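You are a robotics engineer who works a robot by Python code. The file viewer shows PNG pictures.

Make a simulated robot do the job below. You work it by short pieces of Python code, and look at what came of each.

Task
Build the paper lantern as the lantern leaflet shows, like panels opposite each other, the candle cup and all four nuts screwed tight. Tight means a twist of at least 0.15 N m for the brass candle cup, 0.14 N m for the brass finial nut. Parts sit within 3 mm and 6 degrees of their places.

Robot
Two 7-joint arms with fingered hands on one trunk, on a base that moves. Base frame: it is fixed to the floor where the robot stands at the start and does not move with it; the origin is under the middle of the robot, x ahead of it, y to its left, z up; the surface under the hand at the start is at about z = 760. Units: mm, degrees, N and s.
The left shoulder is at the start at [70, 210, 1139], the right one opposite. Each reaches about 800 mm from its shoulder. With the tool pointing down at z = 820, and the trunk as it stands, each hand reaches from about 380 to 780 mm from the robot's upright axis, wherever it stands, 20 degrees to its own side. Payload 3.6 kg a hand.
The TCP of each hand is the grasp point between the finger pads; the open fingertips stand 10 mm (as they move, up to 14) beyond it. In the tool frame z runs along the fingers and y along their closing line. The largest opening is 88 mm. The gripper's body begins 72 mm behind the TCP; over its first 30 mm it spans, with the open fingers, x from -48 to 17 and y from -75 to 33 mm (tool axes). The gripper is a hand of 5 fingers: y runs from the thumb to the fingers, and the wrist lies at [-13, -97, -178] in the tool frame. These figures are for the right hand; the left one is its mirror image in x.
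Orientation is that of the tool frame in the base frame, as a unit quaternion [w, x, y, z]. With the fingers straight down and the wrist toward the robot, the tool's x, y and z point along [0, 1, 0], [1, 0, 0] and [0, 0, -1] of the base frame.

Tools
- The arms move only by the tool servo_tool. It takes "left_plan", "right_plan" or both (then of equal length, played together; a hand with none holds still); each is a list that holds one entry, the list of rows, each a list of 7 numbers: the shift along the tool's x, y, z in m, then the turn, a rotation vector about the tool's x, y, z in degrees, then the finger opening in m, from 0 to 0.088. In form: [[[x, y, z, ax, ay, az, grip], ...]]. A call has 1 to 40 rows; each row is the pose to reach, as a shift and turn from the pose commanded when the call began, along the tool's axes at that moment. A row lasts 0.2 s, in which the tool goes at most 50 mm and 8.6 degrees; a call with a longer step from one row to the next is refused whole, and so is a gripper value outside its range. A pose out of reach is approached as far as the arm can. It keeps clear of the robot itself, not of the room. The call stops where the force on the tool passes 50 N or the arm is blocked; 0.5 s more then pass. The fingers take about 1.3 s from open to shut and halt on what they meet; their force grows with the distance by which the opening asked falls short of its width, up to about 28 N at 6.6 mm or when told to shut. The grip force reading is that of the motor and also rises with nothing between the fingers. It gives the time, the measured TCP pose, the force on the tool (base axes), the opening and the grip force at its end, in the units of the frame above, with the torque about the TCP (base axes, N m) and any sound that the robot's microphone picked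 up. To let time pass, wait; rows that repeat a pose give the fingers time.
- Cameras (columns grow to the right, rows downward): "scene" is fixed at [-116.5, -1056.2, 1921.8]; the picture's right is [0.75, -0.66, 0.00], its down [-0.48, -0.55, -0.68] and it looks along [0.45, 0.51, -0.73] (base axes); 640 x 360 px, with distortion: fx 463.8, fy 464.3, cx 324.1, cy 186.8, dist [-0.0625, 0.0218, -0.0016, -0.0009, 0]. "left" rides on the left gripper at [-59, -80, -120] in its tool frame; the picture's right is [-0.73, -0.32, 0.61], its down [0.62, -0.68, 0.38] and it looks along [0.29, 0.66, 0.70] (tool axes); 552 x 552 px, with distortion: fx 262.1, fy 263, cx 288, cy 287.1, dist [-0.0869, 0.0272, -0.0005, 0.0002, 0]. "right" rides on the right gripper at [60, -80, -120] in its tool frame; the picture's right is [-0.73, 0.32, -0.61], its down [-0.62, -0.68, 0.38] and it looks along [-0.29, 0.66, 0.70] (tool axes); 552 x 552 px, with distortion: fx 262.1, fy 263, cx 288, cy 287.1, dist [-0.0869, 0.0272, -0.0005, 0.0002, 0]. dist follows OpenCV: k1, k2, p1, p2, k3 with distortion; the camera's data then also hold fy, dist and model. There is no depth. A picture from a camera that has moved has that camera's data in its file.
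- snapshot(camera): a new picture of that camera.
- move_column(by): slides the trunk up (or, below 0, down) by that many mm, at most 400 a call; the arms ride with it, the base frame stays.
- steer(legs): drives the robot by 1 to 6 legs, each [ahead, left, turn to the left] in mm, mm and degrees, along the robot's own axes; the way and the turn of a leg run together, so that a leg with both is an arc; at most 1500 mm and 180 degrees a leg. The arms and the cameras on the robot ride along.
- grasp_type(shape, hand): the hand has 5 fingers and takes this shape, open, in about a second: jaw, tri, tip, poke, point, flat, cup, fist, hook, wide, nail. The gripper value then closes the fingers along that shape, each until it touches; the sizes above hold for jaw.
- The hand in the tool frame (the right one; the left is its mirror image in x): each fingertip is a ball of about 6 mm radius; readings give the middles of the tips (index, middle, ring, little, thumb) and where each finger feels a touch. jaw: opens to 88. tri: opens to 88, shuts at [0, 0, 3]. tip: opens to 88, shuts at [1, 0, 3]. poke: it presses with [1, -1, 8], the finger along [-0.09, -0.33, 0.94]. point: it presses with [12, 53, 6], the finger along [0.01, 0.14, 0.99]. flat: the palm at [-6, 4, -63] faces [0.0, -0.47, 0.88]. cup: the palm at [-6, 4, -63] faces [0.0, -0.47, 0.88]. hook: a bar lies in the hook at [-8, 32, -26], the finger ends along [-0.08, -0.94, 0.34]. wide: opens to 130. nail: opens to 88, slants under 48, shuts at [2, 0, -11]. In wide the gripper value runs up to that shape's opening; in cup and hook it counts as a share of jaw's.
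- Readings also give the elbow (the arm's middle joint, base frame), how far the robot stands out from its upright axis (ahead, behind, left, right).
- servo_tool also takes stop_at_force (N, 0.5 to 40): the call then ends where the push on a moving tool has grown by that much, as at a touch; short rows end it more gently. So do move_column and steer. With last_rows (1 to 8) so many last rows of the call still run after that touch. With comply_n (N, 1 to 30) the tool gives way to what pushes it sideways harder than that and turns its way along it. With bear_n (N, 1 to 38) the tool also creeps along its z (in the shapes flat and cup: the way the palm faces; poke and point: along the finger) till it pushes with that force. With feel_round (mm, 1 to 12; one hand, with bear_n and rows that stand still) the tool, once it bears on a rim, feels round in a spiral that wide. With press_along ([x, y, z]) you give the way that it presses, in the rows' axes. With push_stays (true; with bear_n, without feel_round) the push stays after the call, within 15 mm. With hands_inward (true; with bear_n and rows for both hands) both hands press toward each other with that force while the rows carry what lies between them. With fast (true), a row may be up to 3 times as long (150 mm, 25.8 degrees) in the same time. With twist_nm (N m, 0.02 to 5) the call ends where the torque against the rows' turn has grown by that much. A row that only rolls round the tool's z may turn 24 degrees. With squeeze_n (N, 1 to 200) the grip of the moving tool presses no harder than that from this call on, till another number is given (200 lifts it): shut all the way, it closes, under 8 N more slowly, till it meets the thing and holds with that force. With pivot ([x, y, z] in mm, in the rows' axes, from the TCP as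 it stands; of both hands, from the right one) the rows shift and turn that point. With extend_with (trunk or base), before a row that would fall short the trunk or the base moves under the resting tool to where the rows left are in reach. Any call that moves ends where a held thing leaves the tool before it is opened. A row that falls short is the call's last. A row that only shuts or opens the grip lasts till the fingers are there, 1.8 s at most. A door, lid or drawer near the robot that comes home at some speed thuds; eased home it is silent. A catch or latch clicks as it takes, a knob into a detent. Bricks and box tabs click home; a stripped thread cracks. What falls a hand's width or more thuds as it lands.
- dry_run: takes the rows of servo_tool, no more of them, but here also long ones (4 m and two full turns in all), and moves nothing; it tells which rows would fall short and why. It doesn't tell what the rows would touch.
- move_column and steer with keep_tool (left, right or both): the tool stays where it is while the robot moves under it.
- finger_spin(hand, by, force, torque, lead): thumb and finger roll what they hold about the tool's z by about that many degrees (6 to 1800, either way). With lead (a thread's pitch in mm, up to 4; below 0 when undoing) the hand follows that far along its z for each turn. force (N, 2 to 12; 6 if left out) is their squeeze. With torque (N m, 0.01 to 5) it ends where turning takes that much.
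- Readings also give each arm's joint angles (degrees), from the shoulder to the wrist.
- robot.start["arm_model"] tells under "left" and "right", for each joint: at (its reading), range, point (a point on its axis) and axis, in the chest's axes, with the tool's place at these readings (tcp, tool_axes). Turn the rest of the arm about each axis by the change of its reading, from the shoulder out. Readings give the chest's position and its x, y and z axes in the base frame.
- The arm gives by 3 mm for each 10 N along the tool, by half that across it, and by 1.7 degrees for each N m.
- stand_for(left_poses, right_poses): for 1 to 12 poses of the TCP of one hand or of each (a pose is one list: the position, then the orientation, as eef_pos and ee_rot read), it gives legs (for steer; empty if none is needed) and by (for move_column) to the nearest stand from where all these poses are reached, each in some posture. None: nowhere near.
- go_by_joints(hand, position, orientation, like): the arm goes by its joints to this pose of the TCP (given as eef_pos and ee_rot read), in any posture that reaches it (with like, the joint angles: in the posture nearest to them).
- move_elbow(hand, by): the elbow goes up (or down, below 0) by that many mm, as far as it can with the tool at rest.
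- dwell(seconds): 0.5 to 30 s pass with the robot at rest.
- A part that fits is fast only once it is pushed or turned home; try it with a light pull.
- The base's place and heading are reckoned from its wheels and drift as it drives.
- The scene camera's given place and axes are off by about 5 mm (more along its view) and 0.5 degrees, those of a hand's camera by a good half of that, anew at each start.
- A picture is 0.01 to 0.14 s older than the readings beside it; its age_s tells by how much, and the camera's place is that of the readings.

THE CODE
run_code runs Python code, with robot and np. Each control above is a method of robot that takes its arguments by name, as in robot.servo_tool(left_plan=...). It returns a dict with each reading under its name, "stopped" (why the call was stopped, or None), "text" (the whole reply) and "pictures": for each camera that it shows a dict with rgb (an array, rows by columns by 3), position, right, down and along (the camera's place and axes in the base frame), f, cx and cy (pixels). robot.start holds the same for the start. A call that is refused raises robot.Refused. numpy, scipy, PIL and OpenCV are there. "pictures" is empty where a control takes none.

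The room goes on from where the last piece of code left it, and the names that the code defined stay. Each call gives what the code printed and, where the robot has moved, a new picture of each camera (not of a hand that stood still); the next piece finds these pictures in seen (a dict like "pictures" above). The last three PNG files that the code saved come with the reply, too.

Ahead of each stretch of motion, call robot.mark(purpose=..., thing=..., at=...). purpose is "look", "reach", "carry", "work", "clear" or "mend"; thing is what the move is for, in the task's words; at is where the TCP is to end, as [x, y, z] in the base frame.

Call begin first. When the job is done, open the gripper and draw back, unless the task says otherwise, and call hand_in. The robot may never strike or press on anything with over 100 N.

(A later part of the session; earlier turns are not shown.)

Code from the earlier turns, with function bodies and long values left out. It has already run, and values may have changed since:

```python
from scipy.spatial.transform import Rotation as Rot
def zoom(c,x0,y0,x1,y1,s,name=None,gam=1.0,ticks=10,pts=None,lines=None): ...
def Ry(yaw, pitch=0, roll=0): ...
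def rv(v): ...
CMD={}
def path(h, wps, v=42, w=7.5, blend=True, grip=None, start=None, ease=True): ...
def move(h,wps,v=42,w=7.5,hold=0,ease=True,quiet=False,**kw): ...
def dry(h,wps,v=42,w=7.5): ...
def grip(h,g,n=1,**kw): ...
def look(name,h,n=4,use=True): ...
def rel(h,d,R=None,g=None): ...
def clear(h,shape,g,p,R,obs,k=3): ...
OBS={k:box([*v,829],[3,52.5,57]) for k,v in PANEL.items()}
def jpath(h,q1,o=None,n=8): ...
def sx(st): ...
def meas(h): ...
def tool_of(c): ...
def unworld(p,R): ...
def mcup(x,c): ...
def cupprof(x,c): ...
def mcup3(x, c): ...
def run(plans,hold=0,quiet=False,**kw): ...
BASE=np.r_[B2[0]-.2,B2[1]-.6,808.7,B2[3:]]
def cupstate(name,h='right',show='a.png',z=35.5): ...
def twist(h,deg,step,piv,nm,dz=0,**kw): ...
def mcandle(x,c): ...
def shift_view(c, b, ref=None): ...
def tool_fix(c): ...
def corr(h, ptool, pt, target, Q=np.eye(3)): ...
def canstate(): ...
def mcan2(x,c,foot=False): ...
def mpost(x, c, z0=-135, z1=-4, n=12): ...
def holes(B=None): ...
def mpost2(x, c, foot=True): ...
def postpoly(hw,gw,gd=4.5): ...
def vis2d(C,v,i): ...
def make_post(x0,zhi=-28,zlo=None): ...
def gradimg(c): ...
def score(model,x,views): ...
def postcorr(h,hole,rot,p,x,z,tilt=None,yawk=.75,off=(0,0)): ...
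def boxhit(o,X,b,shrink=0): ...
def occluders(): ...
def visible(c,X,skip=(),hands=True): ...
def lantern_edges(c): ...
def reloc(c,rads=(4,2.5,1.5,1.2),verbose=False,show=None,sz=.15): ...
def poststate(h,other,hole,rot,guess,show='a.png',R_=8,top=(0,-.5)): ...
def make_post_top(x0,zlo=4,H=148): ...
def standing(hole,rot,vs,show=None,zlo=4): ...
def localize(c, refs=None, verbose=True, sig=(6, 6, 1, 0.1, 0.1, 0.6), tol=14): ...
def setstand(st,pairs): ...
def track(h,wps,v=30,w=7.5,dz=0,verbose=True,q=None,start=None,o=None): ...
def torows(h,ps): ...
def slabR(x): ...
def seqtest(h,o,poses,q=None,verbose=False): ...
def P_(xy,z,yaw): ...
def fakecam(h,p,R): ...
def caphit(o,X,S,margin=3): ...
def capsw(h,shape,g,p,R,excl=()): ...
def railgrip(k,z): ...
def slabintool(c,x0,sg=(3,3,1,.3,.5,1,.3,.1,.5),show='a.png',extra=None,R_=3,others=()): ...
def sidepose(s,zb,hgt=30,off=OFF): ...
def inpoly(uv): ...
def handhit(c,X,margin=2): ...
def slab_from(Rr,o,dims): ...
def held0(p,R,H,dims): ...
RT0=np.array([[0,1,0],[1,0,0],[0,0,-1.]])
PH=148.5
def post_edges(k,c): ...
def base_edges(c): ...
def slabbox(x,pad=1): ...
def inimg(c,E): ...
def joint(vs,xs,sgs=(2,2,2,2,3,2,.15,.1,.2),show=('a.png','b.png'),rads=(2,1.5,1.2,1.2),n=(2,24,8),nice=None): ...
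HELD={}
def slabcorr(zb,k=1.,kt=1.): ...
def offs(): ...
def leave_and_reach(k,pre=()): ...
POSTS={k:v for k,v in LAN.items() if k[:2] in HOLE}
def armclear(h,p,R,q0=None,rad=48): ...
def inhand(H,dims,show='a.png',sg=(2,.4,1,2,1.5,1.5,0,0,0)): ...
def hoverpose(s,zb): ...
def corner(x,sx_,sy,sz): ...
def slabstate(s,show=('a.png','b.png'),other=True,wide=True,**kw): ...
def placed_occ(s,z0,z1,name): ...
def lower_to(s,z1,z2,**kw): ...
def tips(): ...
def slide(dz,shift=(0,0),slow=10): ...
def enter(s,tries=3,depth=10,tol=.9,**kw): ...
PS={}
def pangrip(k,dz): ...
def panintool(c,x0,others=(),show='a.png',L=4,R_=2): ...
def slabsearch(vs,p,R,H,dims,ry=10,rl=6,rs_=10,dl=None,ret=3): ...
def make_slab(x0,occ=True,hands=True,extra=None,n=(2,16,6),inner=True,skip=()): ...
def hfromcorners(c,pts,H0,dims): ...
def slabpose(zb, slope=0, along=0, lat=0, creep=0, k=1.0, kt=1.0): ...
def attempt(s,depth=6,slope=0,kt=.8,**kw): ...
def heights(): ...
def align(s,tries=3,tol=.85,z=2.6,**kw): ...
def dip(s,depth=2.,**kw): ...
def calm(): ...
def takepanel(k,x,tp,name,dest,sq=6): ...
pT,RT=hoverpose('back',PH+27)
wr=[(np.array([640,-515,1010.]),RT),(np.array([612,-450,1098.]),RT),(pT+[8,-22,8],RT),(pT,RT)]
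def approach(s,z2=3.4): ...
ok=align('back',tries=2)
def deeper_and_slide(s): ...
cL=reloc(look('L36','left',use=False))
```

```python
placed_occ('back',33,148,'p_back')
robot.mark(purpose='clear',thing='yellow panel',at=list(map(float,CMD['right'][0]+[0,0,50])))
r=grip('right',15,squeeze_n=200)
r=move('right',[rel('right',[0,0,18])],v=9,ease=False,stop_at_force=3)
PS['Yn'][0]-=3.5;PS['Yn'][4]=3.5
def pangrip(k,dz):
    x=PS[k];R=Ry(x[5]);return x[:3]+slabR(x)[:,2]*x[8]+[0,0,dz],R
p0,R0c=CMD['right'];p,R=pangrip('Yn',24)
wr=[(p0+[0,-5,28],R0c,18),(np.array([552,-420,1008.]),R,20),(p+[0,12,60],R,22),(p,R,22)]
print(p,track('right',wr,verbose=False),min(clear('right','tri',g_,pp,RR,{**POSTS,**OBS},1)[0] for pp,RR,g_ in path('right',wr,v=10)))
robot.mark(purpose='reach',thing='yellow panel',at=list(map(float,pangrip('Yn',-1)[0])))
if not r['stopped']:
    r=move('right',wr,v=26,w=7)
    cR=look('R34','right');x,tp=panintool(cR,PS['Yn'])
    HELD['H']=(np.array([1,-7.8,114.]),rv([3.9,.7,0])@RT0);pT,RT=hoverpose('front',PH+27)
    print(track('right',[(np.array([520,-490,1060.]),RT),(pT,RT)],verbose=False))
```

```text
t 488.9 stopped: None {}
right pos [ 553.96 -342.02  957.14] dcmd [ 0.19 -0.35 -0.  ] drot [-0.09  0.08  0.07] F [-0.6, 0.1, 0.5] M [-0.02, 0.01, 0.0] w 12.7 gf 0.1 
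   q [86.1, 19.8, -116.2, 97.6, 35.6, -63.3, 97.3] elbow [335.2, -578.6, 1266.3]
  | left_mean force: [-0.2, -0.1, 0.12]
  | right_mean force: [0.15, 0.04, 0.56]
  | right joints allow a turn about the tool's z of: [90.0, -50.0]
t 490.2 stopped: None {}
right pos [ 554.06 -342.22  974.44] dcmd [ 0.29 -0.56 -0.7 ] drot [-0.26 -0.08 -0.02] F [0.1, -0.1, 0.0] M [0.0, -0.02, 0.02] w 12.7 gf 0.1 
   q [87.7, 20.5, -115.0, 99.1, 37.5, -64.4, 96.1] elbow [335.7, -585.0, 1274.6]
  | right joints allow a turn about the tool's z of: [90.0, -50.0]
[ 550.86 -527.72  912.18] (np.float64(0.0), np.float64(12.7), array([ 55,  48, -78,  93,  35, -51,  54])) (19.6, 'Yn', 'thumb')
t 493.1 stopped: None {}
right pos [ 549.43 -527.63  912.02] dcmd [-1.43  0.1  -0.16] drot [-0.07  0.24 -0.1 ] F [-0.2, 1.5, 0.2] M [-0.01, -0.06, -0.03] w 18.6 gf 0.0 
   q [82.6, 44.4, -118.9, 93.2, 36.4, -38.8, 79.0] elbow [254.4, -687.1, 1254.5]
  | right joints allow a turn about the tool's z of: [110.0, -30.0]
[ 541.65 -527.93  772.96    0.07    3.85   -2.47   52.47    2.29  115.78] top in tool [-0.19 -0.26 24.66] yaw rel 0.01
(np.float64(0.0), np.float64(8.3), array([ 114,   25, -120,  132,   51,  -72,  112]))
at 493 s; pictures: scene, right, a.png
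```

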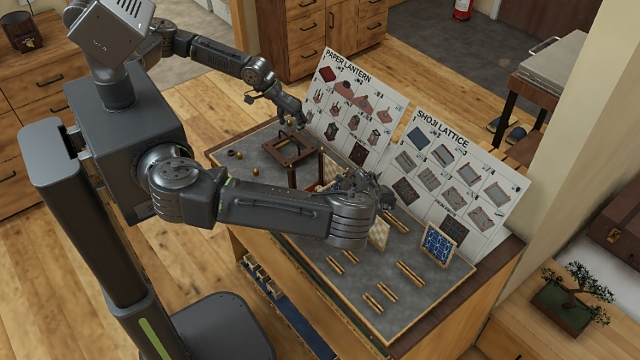

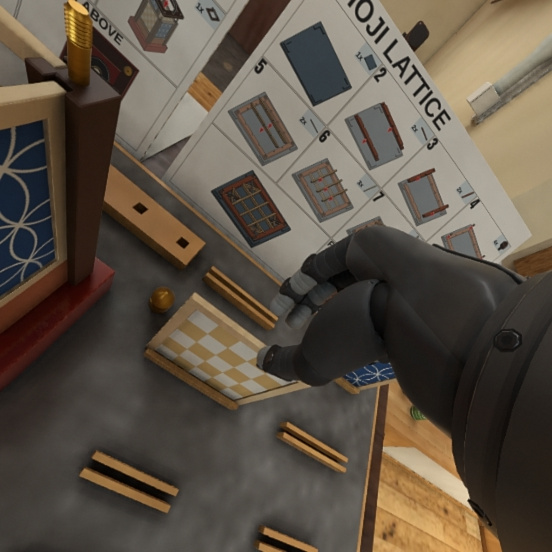

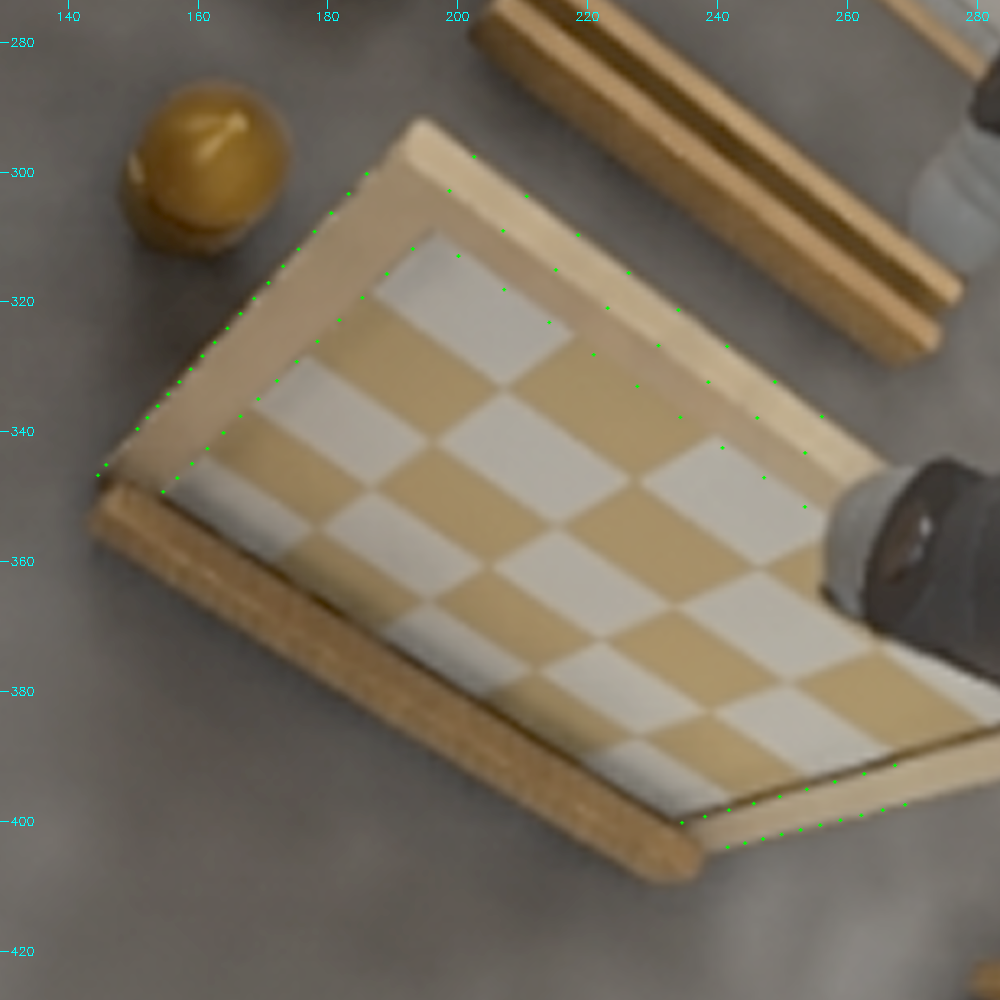

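```python
xs=takepanel('Yn',x,tp,'yellow panel','front')
if xs is not None and np.abs(HELD['H'][0]-[0,-7,114]).max()<7:
    OBS.pop('Yn')
    pT,RT=hoverpose('front',PH+27)
    wr=[(np.array([545,-526,1000.]),RT),(np.array([520,-500,1090.]),RT),(np.array([470,-410,1110.]),RT),(pT+[3,-15,7],RT),(pT,RT)]
    print(track('right',wr,verbose=False),pT);d=dry('right',wr,v=26)
```

```text
t 494.7 stopped: None {}
right pos [ 549.63 -527.82  885.92] dcmd [-0.94  0.06  0.2 ] drot [-0.07  0.24 -0.1 ] F [0.3, -0.2, 0.0] M [0.01, 0.0, 0.02] w 13.8 gf 0.1 
   q [80.7, 42.7, -120.1, 90.6, 33.7, -36.9, 81.8] elbow [261.2, -682.0, 1242.8]
  | right joints allow a turn about the tool's z of: [110.0, -30.0]
[ 541.96 -528.28  773.8    -0.1     2.78   -2.47   52.6     2.29  115.84] top in tool [-0.57 -1.33 -2.22] yaw rel 0.08
t 496.2 stopped: None {}
right pos [ 549.33 -529.93  888.02] dcmd [-0.71 -1.61  1.96] drot [-0.07  0.24 -0.1 ] F [0.5, -0.3, 0.7] M [-0.02, 0.0, 0.03] w 0.2 gf 6.4 
   q [80.8, 42.8, -120.2, 90.6, 33.8, -36.9, 81.8] elbow [262.3, -680.4, 1241.8]
  | right_touch: [[7.7, 2.1, 3.8], [-7.3, 1.0, 3.2], -, -, [0.5, -3.0, 3.0]]
  | right joints allow a turn about the tool's z of: [110.0, -30.0]
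[[7.9, 5.9, 3.6], [-6.8, 6.3, 4.2], [0.4, -6.9, 2.6]]
t 497.6 stopped: None {}
right pos [ 549.33 -528.33  907.02] dcmd [-0.72 -0.02  0.96] drot [-0.07  0.24 -0.1 ] F [1.4, 0.1, -0.4] M [-0.01, -0.02, 0.01] w 0.2 gf 6.1 
   q [83.5, 44.1, -120.0, 93.3, 36.5, -38.5, 79.8] elbow [260.8, -687.8, 1252.0]
  | right_touch: [[7.2, 2.2, 4.0], [-7.0, 1.5, 3.1], -, -, [0.1, -2.6, 2.8]]
  | right joints allow a turn about the tool's z of: [110.0, -30.0]
[[7.0, 6.8, 3.6], [-6.8, 6.3, 4.2], [0.1, -6.6, 3.3]]
scores [np.float64(5.4), np.float64(5.22), np.float64(5.21), np.float64(4.72), np.float64(4.62)]
[  5.19 -10.45 115.38] [ 5.71  2.75 -1.  ]
(np.float64(0.0), np.float64(7.7), array([ 118,   22, -122,  132,   52,  -73,  115])) [ 437.81 -335.76 1100.16]
16 every row is in reach
right fingertips at the last pose, as now bent (base frame): [[441.0, -331.0, 1097.0], [441.0, -345.0, 1098.0], [424.0, -355.0, 1156.0], [422.0, -365.0, 1160.0], [428.0, -337.0, 1097.0]]
at 498 s; pictures: scene, right, a.png
```

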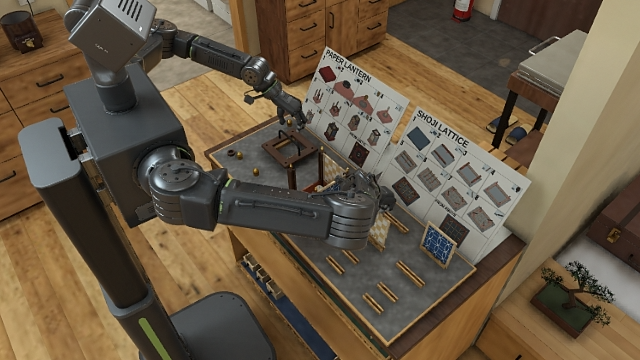

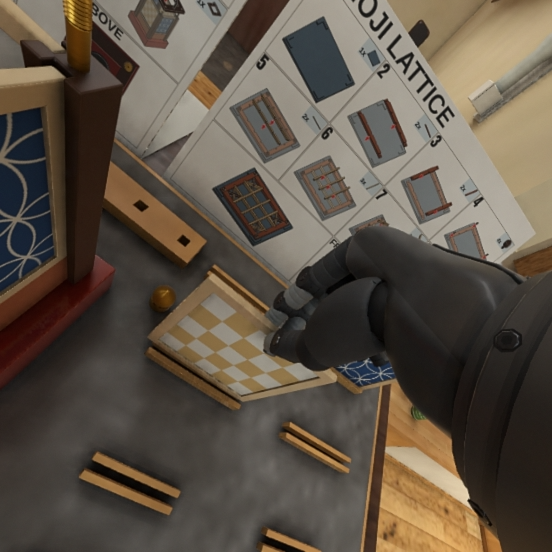

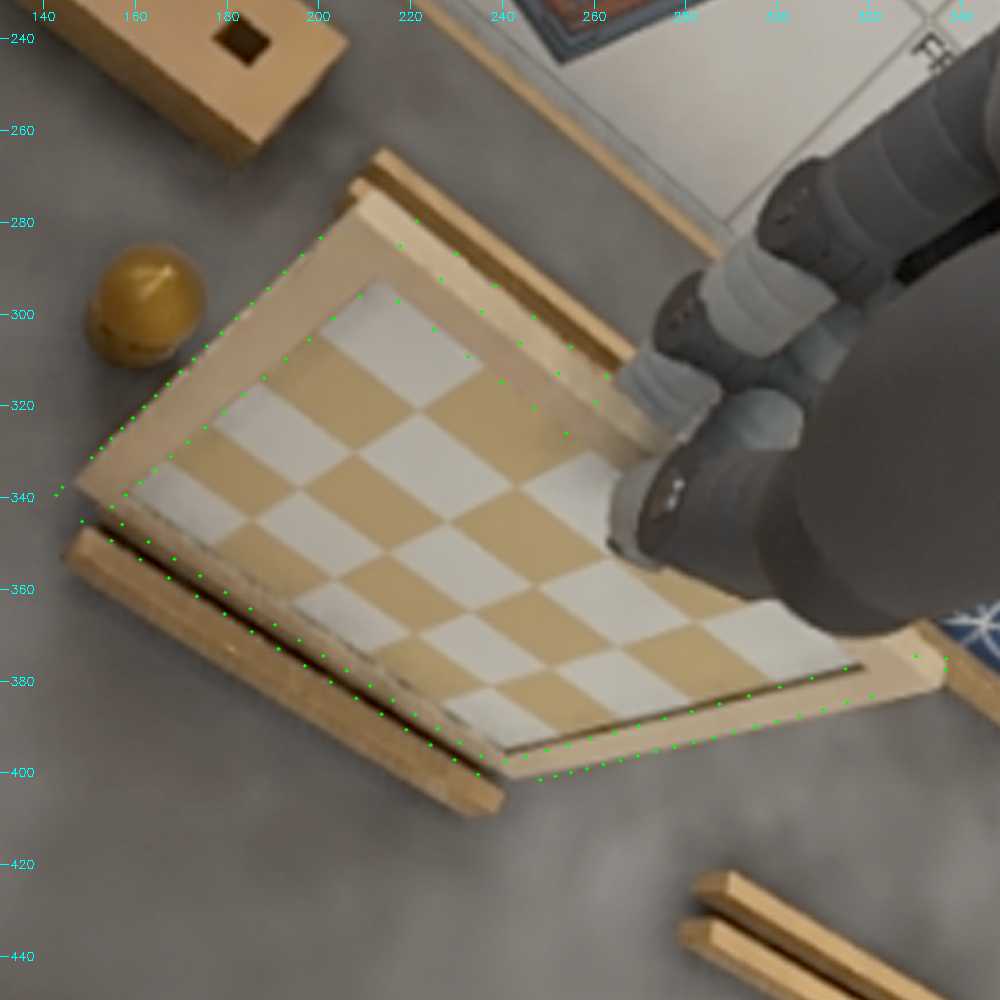

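```python
print(len(wr)); print(meas('right'))
r=move('right',wr,v=26,w=6)
slabstate('front',ry=7.5,rl=6,rs_=6)
```

```text
5
(array([ 549.33, -528.33,  907.02]), array([[ 0.04,  1.  , -0.  ],
       [ 1.  , -0.04, -0.  ],
       [-0.  , -0.  , -1.  ]]))
t 501.3 stopped: None {}
right pos [ 436.33 -335.92 1099.82] dcmd [-1.48 -0.16 -0.33] drot [-0.12  0.06 -0.02] F [0.0, 0.5, 0.1] M [-0.05, 0.01, 0.0] w 0.2 gf 5.8 
   q [119.7, 20.0, -123.6, 132.4, 53.0, -71.7, 117.2] elbow [301.8, -580.9, 1427.4]
  | right_touch: [[7.3, 1.9, 2.7], [-7.2, 1.8, 3.6], -, -, [0.1, -1.9, 2.8]]
  | right joints allow a turn about the tool's z of: [100.0, -60.0]
scores [np.float64(5.76), np.float64(5.74), np.float64(5.67), np.float64(4.44), np.float64(4.0)]
front: lateral 5.27 along 8.36 height over tops 26.3 | yaw -0.94 lean -3.01 slope 2.72 | dims [ 52.44   2.39 115.3 ] in tool [ 10.91  -4.92 114.95] [2.65 5.43 0.21] tops [ 0.5  0.3 -0.3 -0.2  0.2 -0.   0.4  0.1]
at 501 s; pictures: scene, right, a.png, b.png
```

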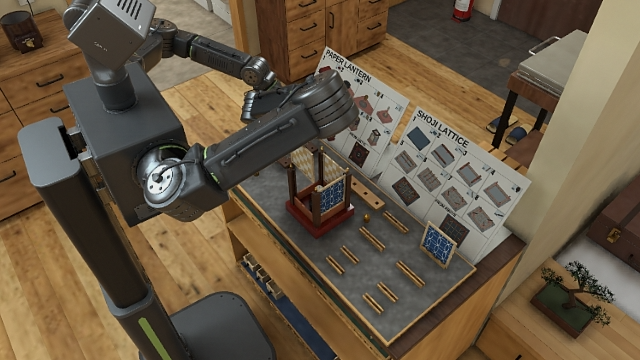

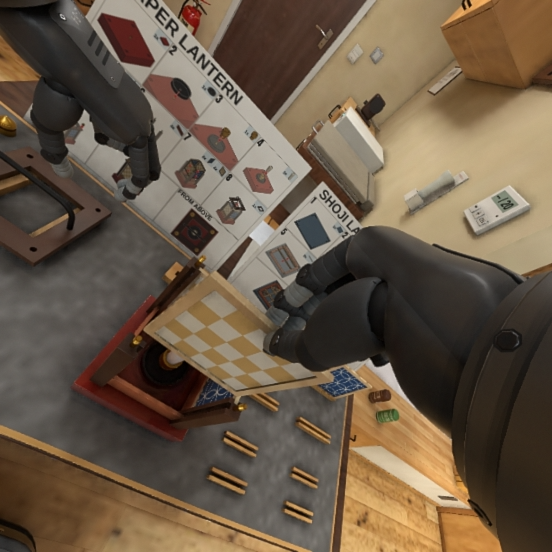

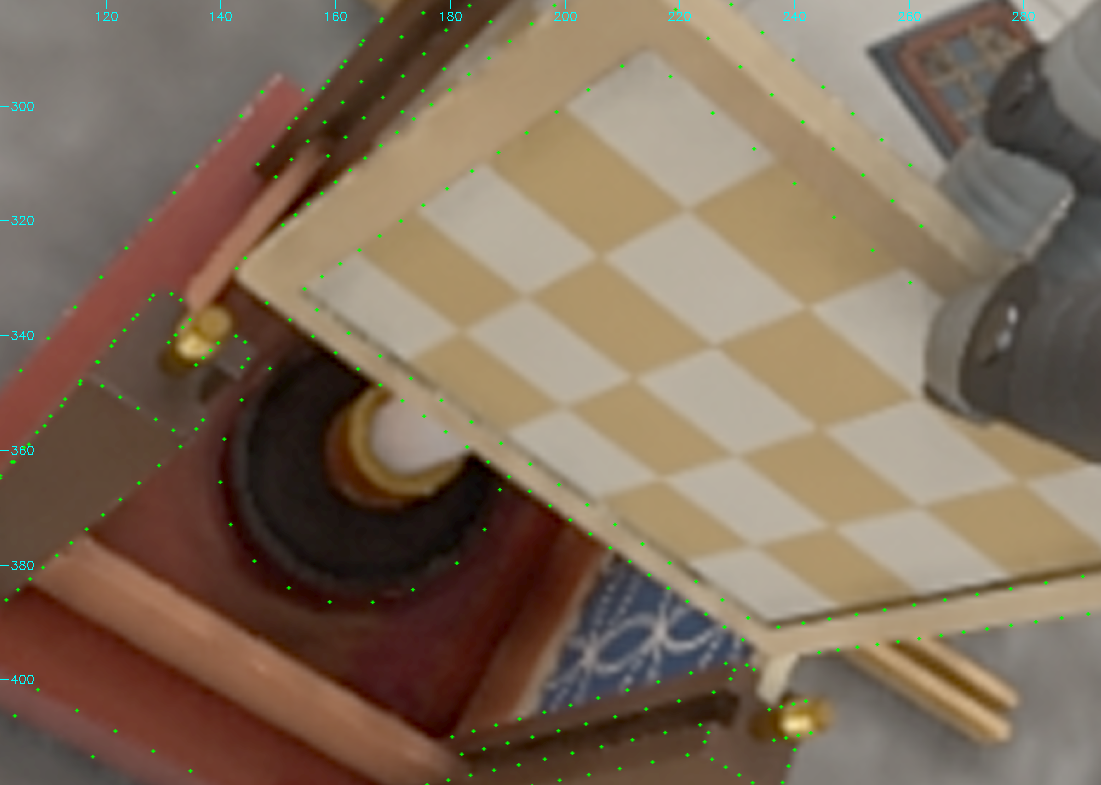

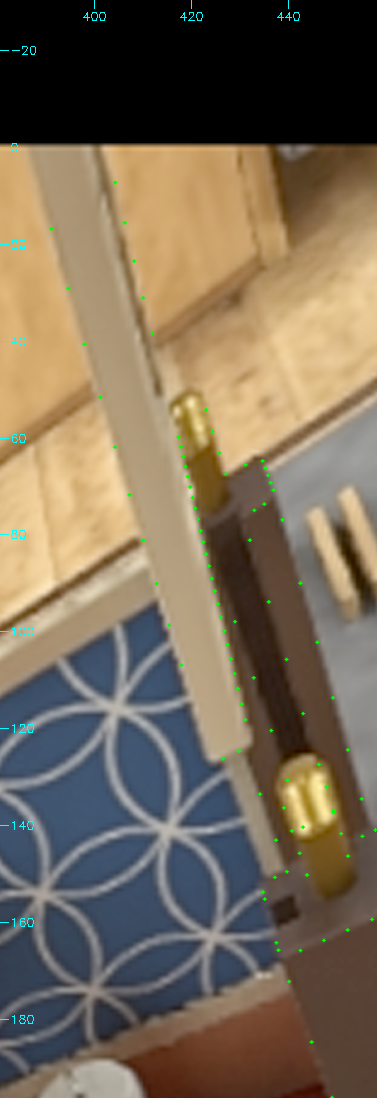

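```python
import inspect
approach('front')
print(offs(),heights())
```

```text
t 503.4 stopped: None {}
right pos [ 436.74 -338.92 1078.12] dcmd [-1.14 -0.07  0.59] drot [-0.13  0.11 -0.18] F [-0.1, -0.6, 0.6] M [-0.03, -0.03, -0.01] w 0.2 gf 5.8 
   q [117.2, 18.6, -125.1, 130.0, 53.9, -70.8, 114.0] elbow [313.6, -573.3, 1420.6]
  | right_touch: [[7.6, 3.3, 3.8], [-6.9, 1.2, 3.2], -, -, [1.0, -3.0, 2.5]]
  | right joints allow a turn about the tool's z of: [110.0, -60.0]
[[7.1, 6.6, 4.3], [-7.2, 4.2, 3.4], [0.6, -7.1, 3.1]]
scores [np.float64(5.44), np.float64(4.59), np.float64(4.25), np.float64(3.89), np.float64(3.88)]
front: lateral -0.60 along -6.03 height over tops 2.9 | yaw -5.15 lean -0.15 slope -2.96 | dims [ 52.54   2.31 115.36] in tool [  5.51  -4.61 116.29] [2.57 2.36 5.24] tops [ 0.3  0.4 -0.3 -0.4  0.   0.   0.4  0.2]
(np.float64(-0.6030988621212959), np.float64(-6.034130417182012), np.float64(-5.146534247991139)) (np.float64(2.90985752563995), np.float64(0.20555616157351198), np.float64(5.614158889706388))
at 503 s; pictures: scene, right, a.png, b.png
```

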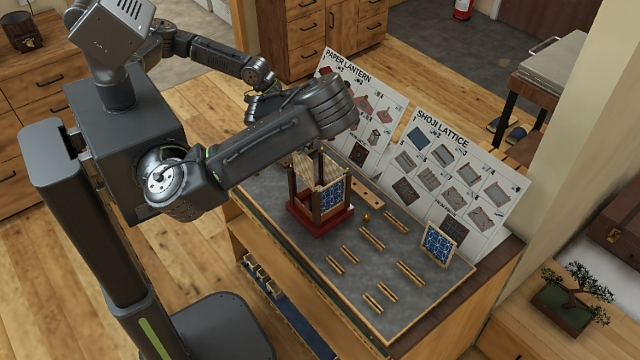

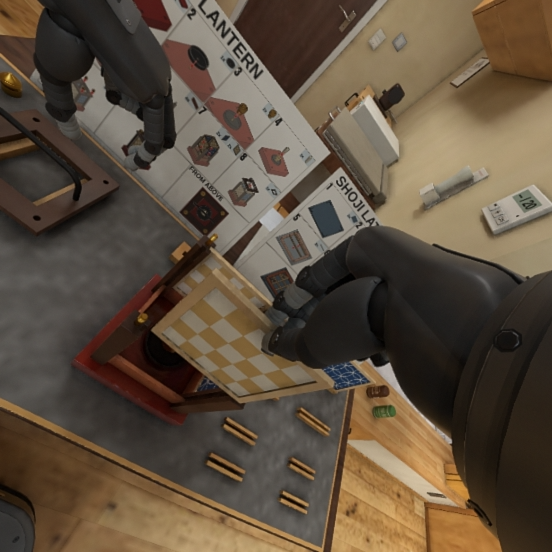

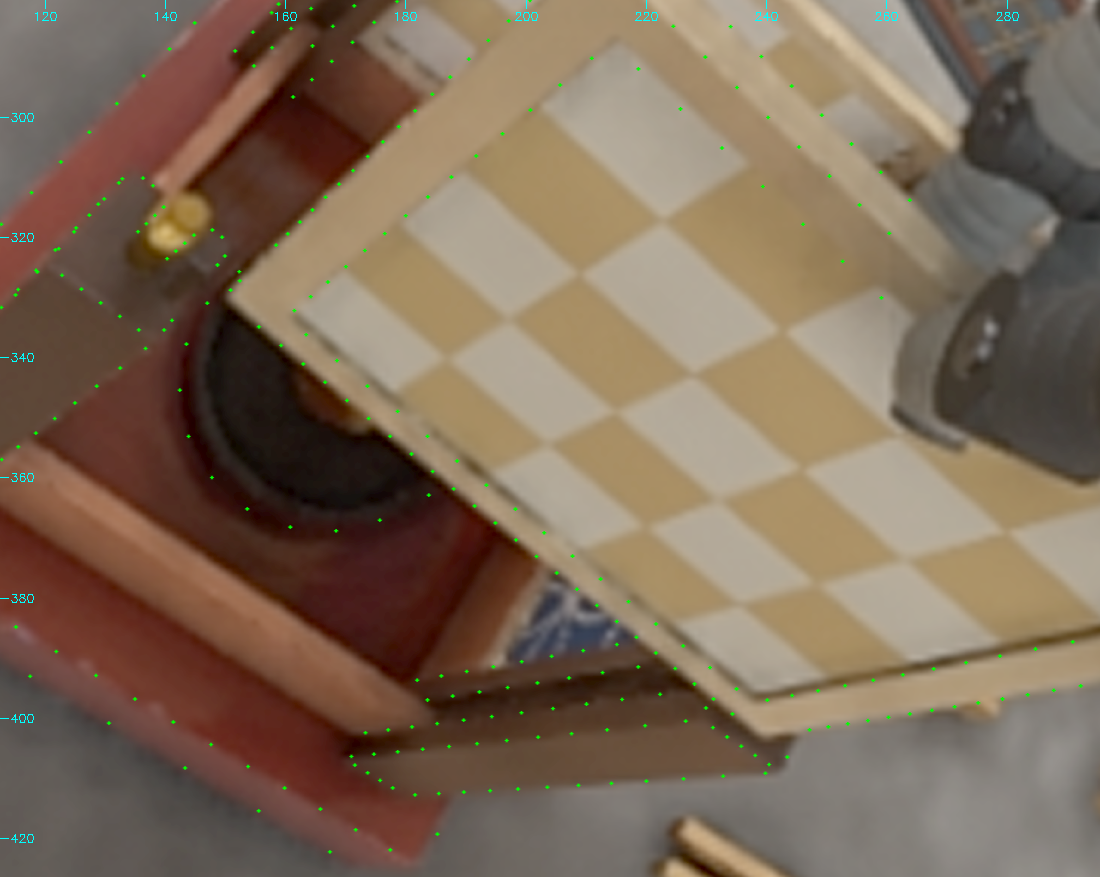

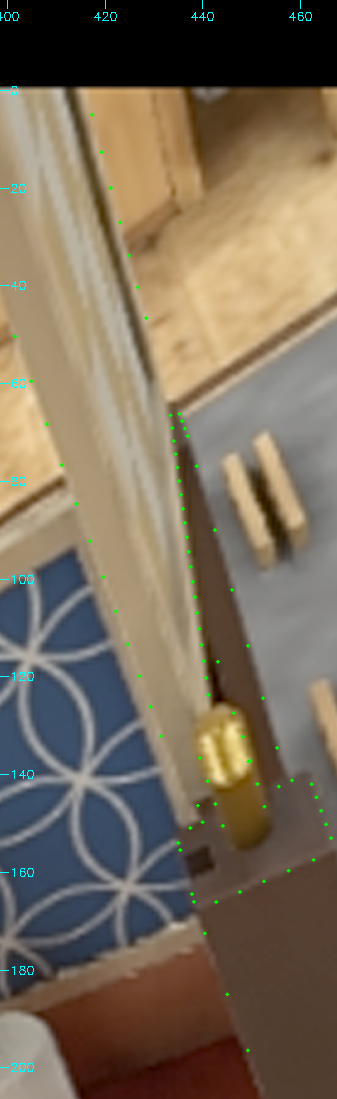

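```python
xs=HELD['x'];Rg=HELD['Rg']
v=Rot.from_matrix(Rg@slabR(xs).T).as_rotvec(degrees=True);print(v)
Q=rv(v*[.8,.8,0])
t=corr('right',HELD['p'],xs[:3],np.r_[xs[:2]+Rg[:2,1]*5.7,BASE[2]+PH+4.5],Q)
print(t[0]-CMD['right'][0])
r=move('right',[t],v=3,w=1.5,ease=False);print(tips().tolist())
slabstate('front',ry=7,rl=4,rs_=4)
```

```text
[2.98 0.16 5.14]
[0.5  0.84 1.72]
t 504.2 stopped: None {}
right pos [ 437.44 -338.02 1079.12] dcmd [-0.95 -0.01 -0.13] drot [-0.16  0.04 -0.13] F [-0.1, 0.6, 0.0] M [0.06, 0.02, 0.02] w 0.2 gf 5.1 
   q [116.9, 20.4, -124.8, 130.4, 52.9, -69.3, 114.3] elbow [309.2, -581.8, 1416.3]
  | right_touch: [[8.0, 2.8, 3.8], [-8.3, 0.7, 2.8], -, -, [1.1, -2.8, 3.3]]
  | right joints allow a turn about the tool's z of: [110.0, -60.0]
[[7.1, 6.6, 4.3], [-8.4, 4.3, 2.6], [0.6, -7.1, 3.1]]
scores [np.float64(5.9), np.float64(5.9), np.float64(5.85), np.float64(5.84), np.float64(5.54)]
front: lateral 1.36 along -3.64 height over tops 4.0 | yaw -5.26 lean -0.71 slope -1.81 | dims [ 52.58   2.34 115.49] in tool [  2.76  -3.16 116.77] [1.87 1.23 5.38] tops [ 0.4  0.4 -0.3 -0.2  0.2 -0.1  0.4  0.2]
at 504 s; pictures: scene, a.png, b.png
```

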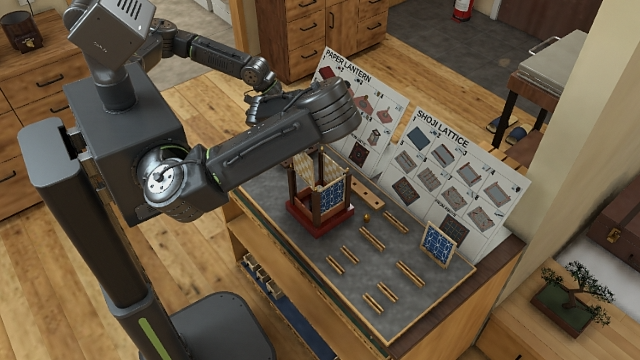

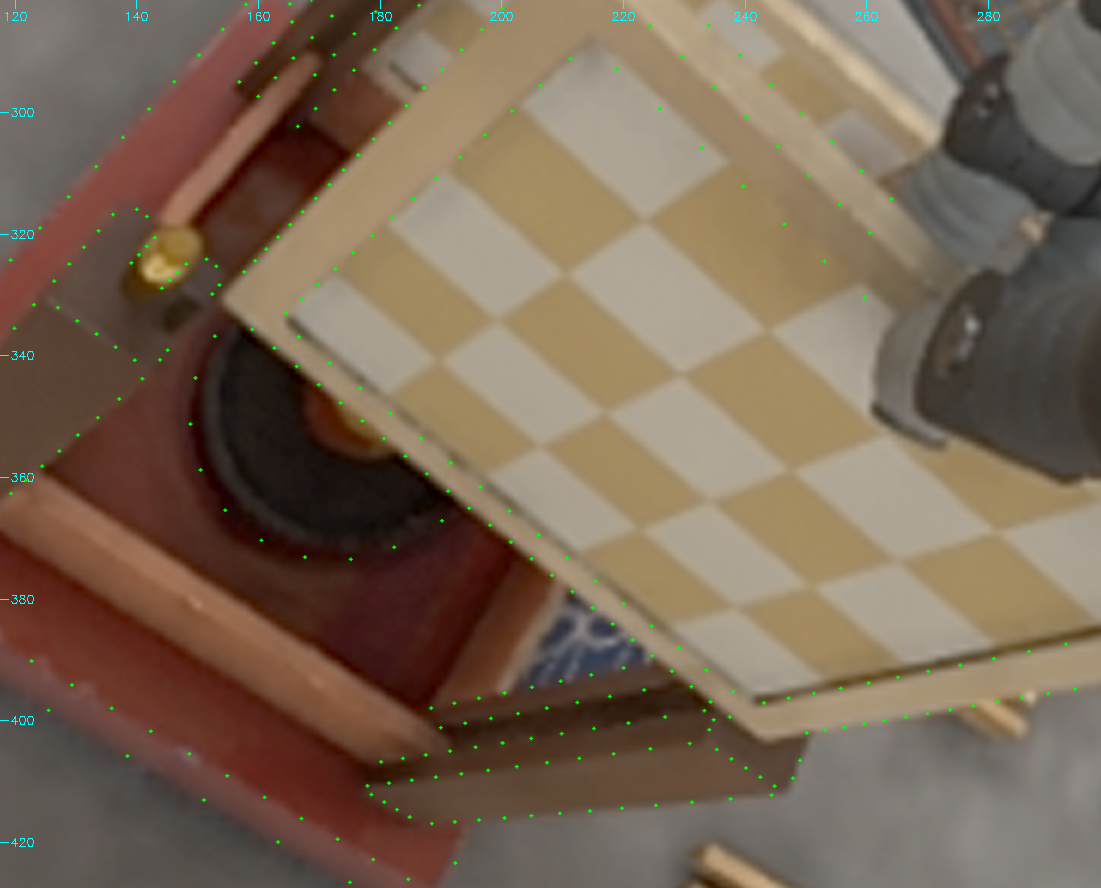

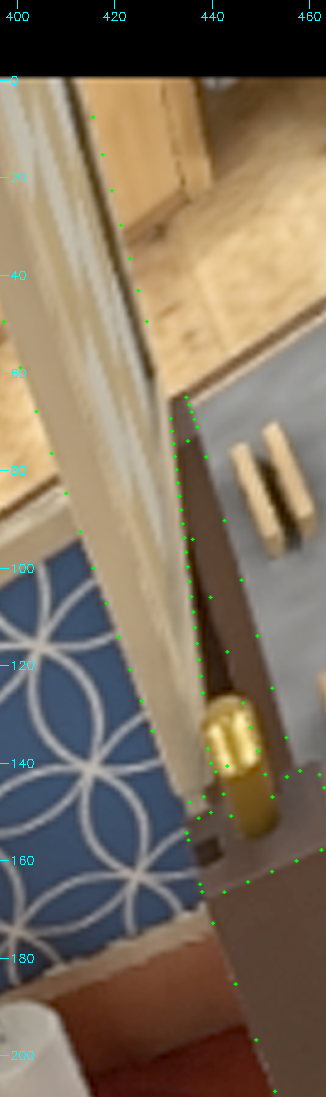

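```python
ok=align('front',tries=2,z=3.0);print(ok,offs(),heights())
```

```text
t 505.2 [[7.6, 6.7, 2.6], [-8.3, 5.7, 4.0], [1.0, -7.1, 2.9]] [-1.71 -0.32  0.76]
scores [np.float64(5.86), np.float64(5.85), np.float64(4.53), np.float64(4.11), np.float64(4.03)]
front: lateral 0.54 along 5.85 height over tops 3.4 | yaw 4.19 lean -1.02 slope 2.84 | dims [ 52.44   2.27 115.77] in tool [  8.84  -1.28 116.15] [0.86 4.29 1.18] tops [ 0.3  1.2  0.  -0.5  0.1 -0.2  0.3  0.1]
t 506.4 [[7.6, 6.7, 2.6], [-8.3, 5.7, 4.0], [1.0, -7.1, 2.9]] [-0.39  0.68  1.6 ]
scores [np.float64(5.32), np.float64(5.17), np.float64(5.14), np.float64(5.13), np.float64(5.04)]
front: lateral 0.73 along 2.22 height over tops 4.2 | yaw 0.52 lean -0.08 slope 0.97 | dims [ 52.48   2.45 115.54] in tool [  9.75  -1.07 115.74] [0.83 4.93 0.84] tops [ 0.3  0.4 -0.2 -0.3 -0.   0.   0.3  0.2]
False (np.float64(0.7294987795332267), np.float64(2.21974632072856), np.float64(0.5184341485557112)) (np.float64(4.235726801438432), np.float64(3.3493532184145196), np.float64(5.122100384462344))
at 507 s; pictures: scene, a.png, b.png
```

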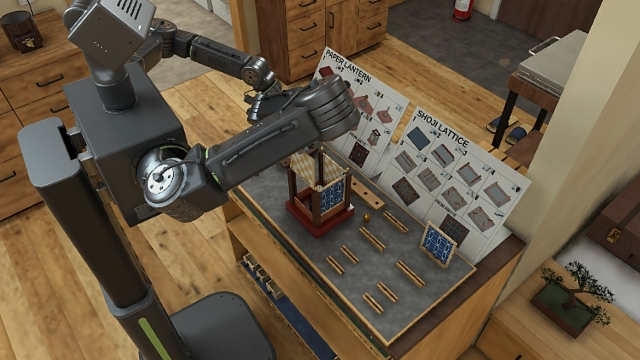

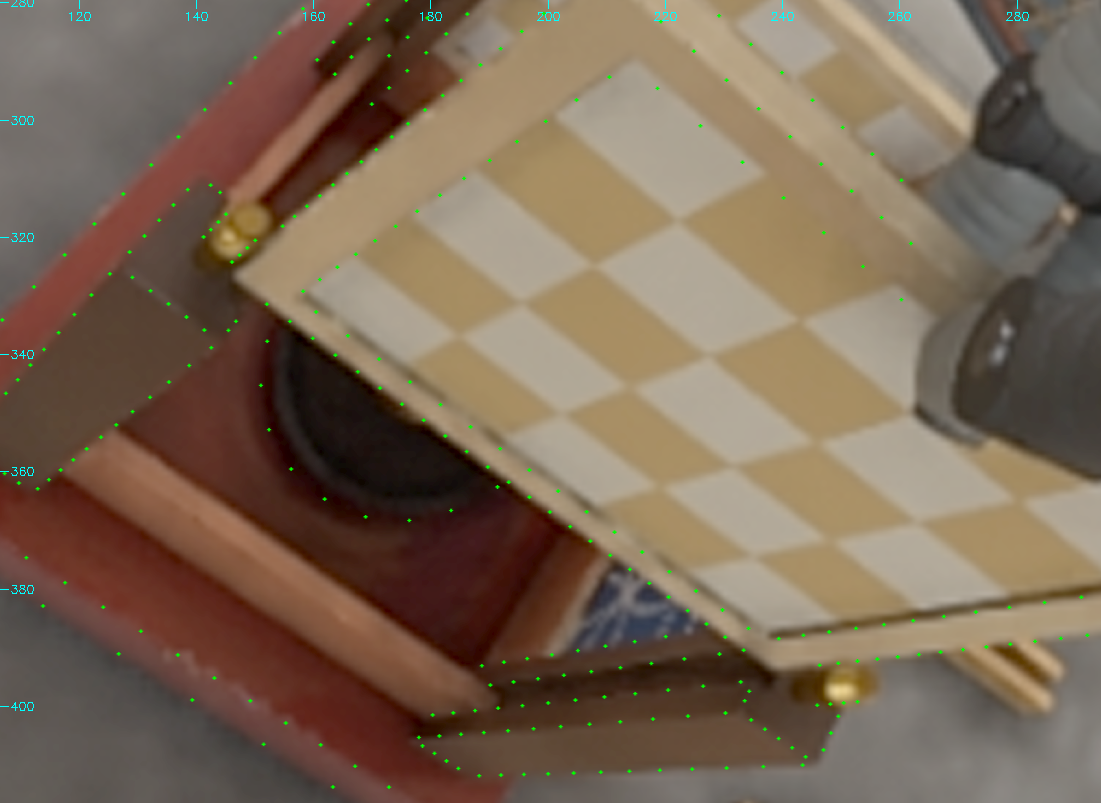

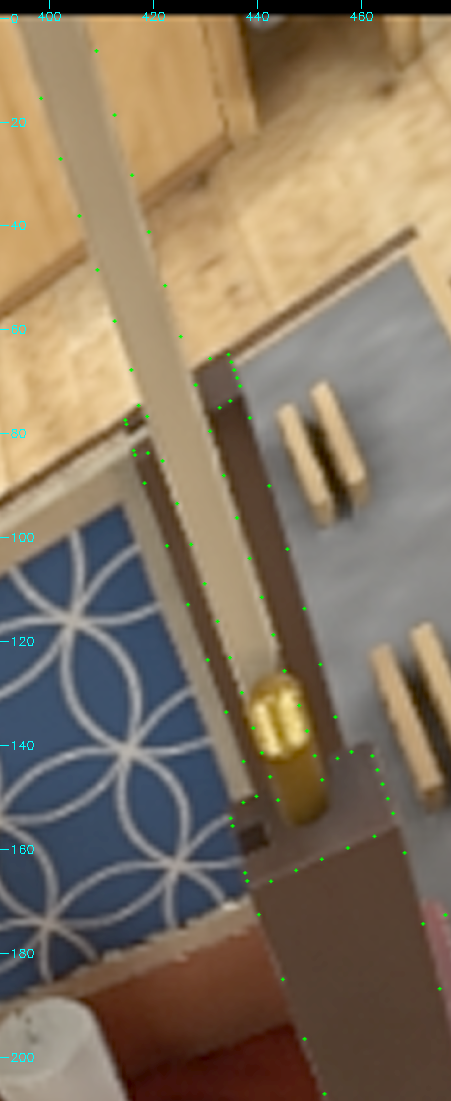

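```python
ok=align('front',tries=1,z=2.4);print(ok,offs(),heights())
if ok: dip('front');print(offs(),heights(),calm())
```

```text
t 507.1 [[7.6, 6.7, 2.6], [-8.3, 5.7, 4.0], [1.0, -7.1, 2.9]] [-0.75 -0.81  0.73]
scores [np.float64(5.62), np.float64(5.59), np.float64(5.19), np.float64(5.18), np.float64(4.2)]
front: lateral 0.69 along -0.10 height over tops 2.9 | yaw -0.13 lean -0.08 slope 0.21 | dims [ 52.4    2.38 115.31] in tool [  9.79  -1.18 115.67] [0.89 4.86 0.95] tops [ 0.2  0.5 -0.3 -0.3  0.  -0.   0.4  0.2]
True (np.float64(0.6866724223482636), np.float64(-0.09782090611080137), np.float64(-0.13399763280096852)) (np.float64(2.899894069383663), np.float64(2.709677917332144), np.float64(3.090110221435182))
t 508.1 stopped: None {}
right pos [ 437.54 -339.52 1072.02] dcmd [-0.55 -0.39  0.82] drot [-0.23 -0.1   0.08] F [-1.5, 0.4, 0.0] M [-0.01, 0.01, 0.02] w 0.2 gf 5.9 
   q [116.8, 19.2, -125.7, 129.0, 54.3, -68.3, 112.5] elbow [313.6, -575.9, 1415.8]
  | right_touch: [[7.6, 1.6, 3.0], [-7.7, 1.3, 3.3], -, -, [-0.3, -2.4, 3.4]]
  | right joints allow a turn about the tool's z of: [110.0, -60.0]
[[7.6, 6.7, 2.6], [-8.3, 5.7, 4.0], [1.0, -7.1, 2.9]]
scores [np.float64(5.82), np.float64(5.77), np.float64(5.76), np.float64(5.16), np.float64(4.57)]
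front: lateral -0.07 along -0.28 height over tops -2.8 | yaw -0.27 lean -0.04 slope 0.24 | dims [ 52.31   2.35 115.33] in tool [ 10.39  -1.45 115.26] [0.9  4.98 1.  ] tops [ 0.1  0.5 -0.4 -0.5 -0.  -0.1  0.4  0.2]
(np.float64(-0.07005256486389458), np.float64(-0.2838637407806095), np.float64(-0.2700766335861785)) (np.float64(-2.7847476286825668), np.float64(-3.000415751913207), np.float64(-2.5690795054519264)) True
at 508 s; pictures: scene, right, a.png, b.png
```

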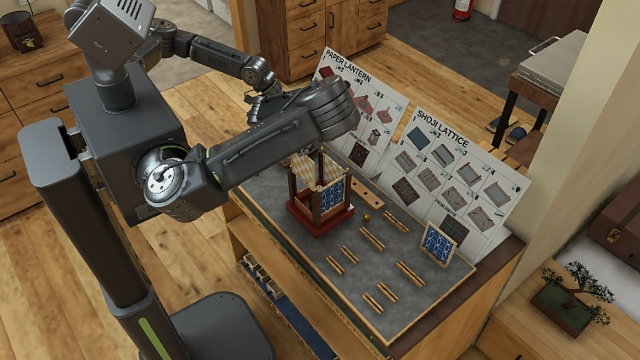

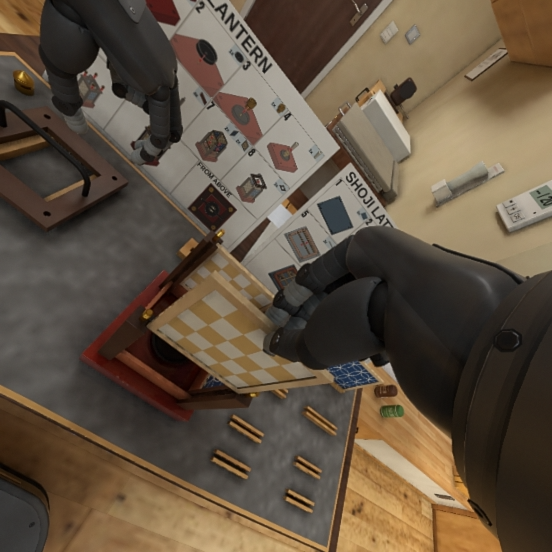

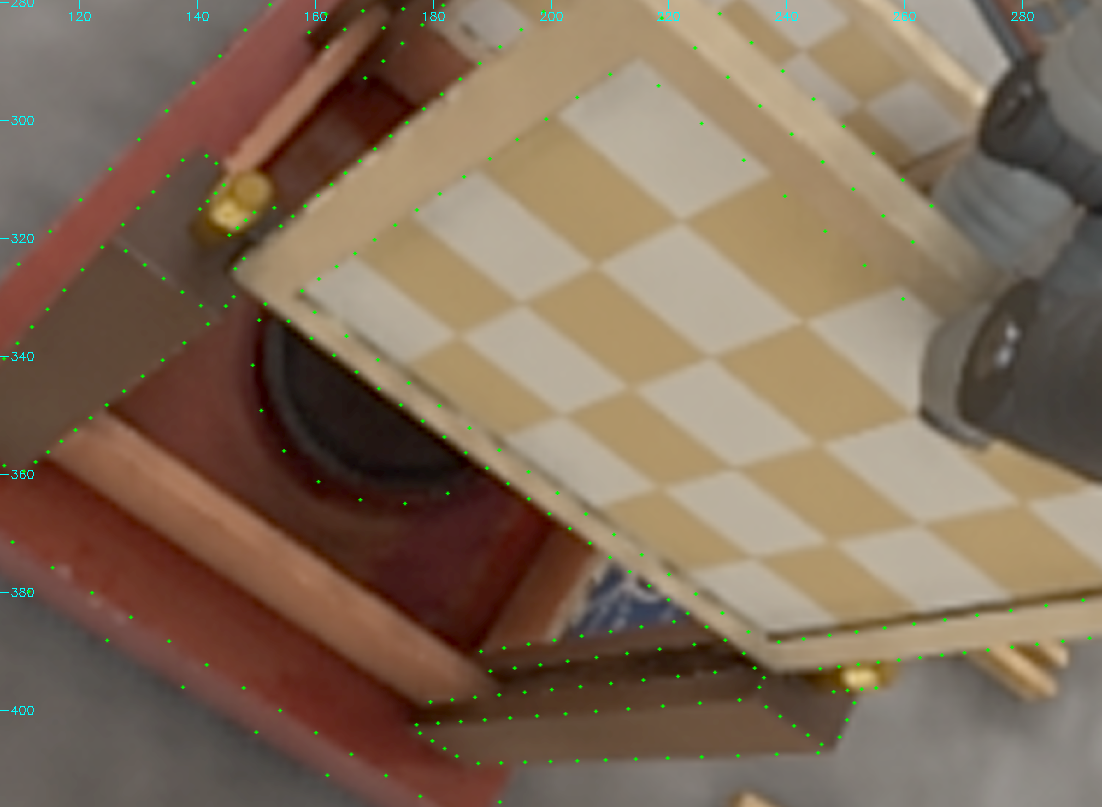

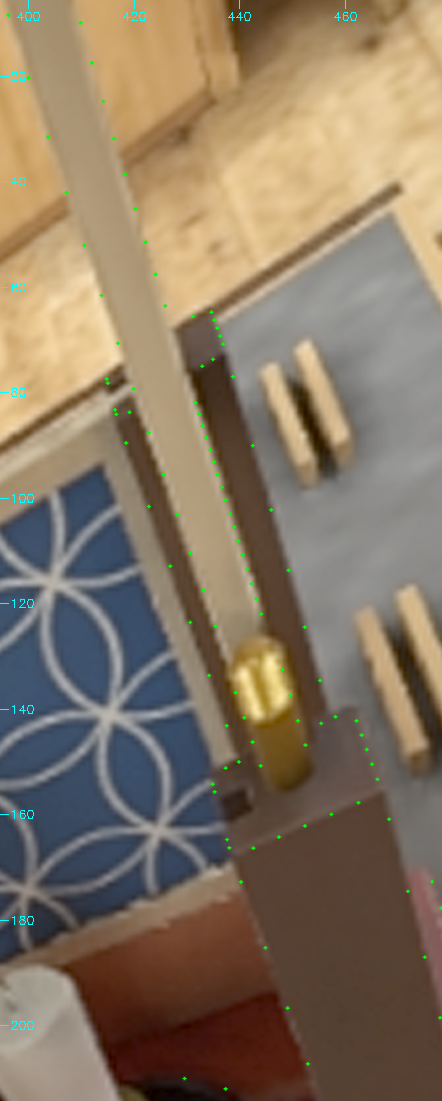

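```python
r=deeper_and_slide('front');print(tips().tolist())
```

```text
t 509.2 stopped: None {}
right pos [ 437.94 -339.02 1067.12] dcmd [-0.2  -0.08  0.92] drot [-0.23 -0.1   0.08] F [-0.1, 0.1, 0.5] M [-0.03, 0.0, 0.02] w 0.2 gf 6.1 
   q [116.0, 18.9, -125.9, 128.8, 53.6, -68.5, 113.0] elbow [313.5, -576.9, 1412.0]
  | right_touch: [[8.4, 2.1, 2.7], [-8.3, 2.1, 3.9], -, -, [0.6, -3.0, 2.1]]
  | right joints allow a turn about the tool's z of: [110.0, -60.0]
scores [np.float64(5.79), np.float64(5.78), np.float64(5.76), np.float64(5.56), np.float64(5.45)]
front: lateral 0.04 along -0.07 height over tops -7.2 | yaw -0.31 lean -0.02 slope -0.11 | dims [ 52.29   2.34 115.41] in tool [  9.71  -1.47 115.37] [0.9  4.67 0.95] tops [ 0.2  0.5 -0.3 -0.3  0.  -0.1  0.3  0.2]
t 513.9 stopped: None {}
right pos [ 437.75 -337.71  962.42] dcmd [-0.36  1.18  0.47] drot [-0.23 -0.1   0.08] F [1.0, -0.1, 0.4] M [-0.01, 0.0, 0.03] w 0.2 gf 5.8 
   q [100.7, 13.7, -133.9, 121.0, 37.0, -68.7, 121.4] elbow [340.8, -554.6, 1334.1]
  | right_touch: [[8.3, 2.4, 3.5], [-6.9, 2.6, 3.8], -, -, [0.1, -3.2, 2.8]]
  | right joints allow a turn about the tool's z of: [90.0, -60.0]
t 515.4 stopped: stopped in row 5 (right hand): the force on the tool changed by as much as was asked; the commanded pose now lies on the row's line, as far along as the tool got {}
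right pos [ 440.05 -338.2   957.72] dcmd [1.94 0.68 0.  ] drot [-0.23 -0.1   0.08] F [-0.8, -0.7, 2.1] M [-0.03, -0.07, 0.03] w 0.4 gf 6.2 
   q [100.0, 13.7, -133.9, 120.4, 36.5, -68.6, 121.2] elbow [344.7, -554.9, 1331.9]
  | right_touch: [[7.9, 2.3, 2.1], [-6.9, 2.2, 4.0], -, -, [0.6, -3.0, 2.6]]
  | right joints allow a turn about the tool's z of: [90.0, -60.0]
  | stopped in row 5 (right hand): the force on the tool changed by as much as was asked; the commanded pose now lies on the row's line, as far along as the tool got
[[7.6, 6.7, 2.6], [-6.7, 6.1, 3.3], [-0.5, -7.6, 1.1]]
at 516 s; pictures: scene, right, a.png, b.png
```

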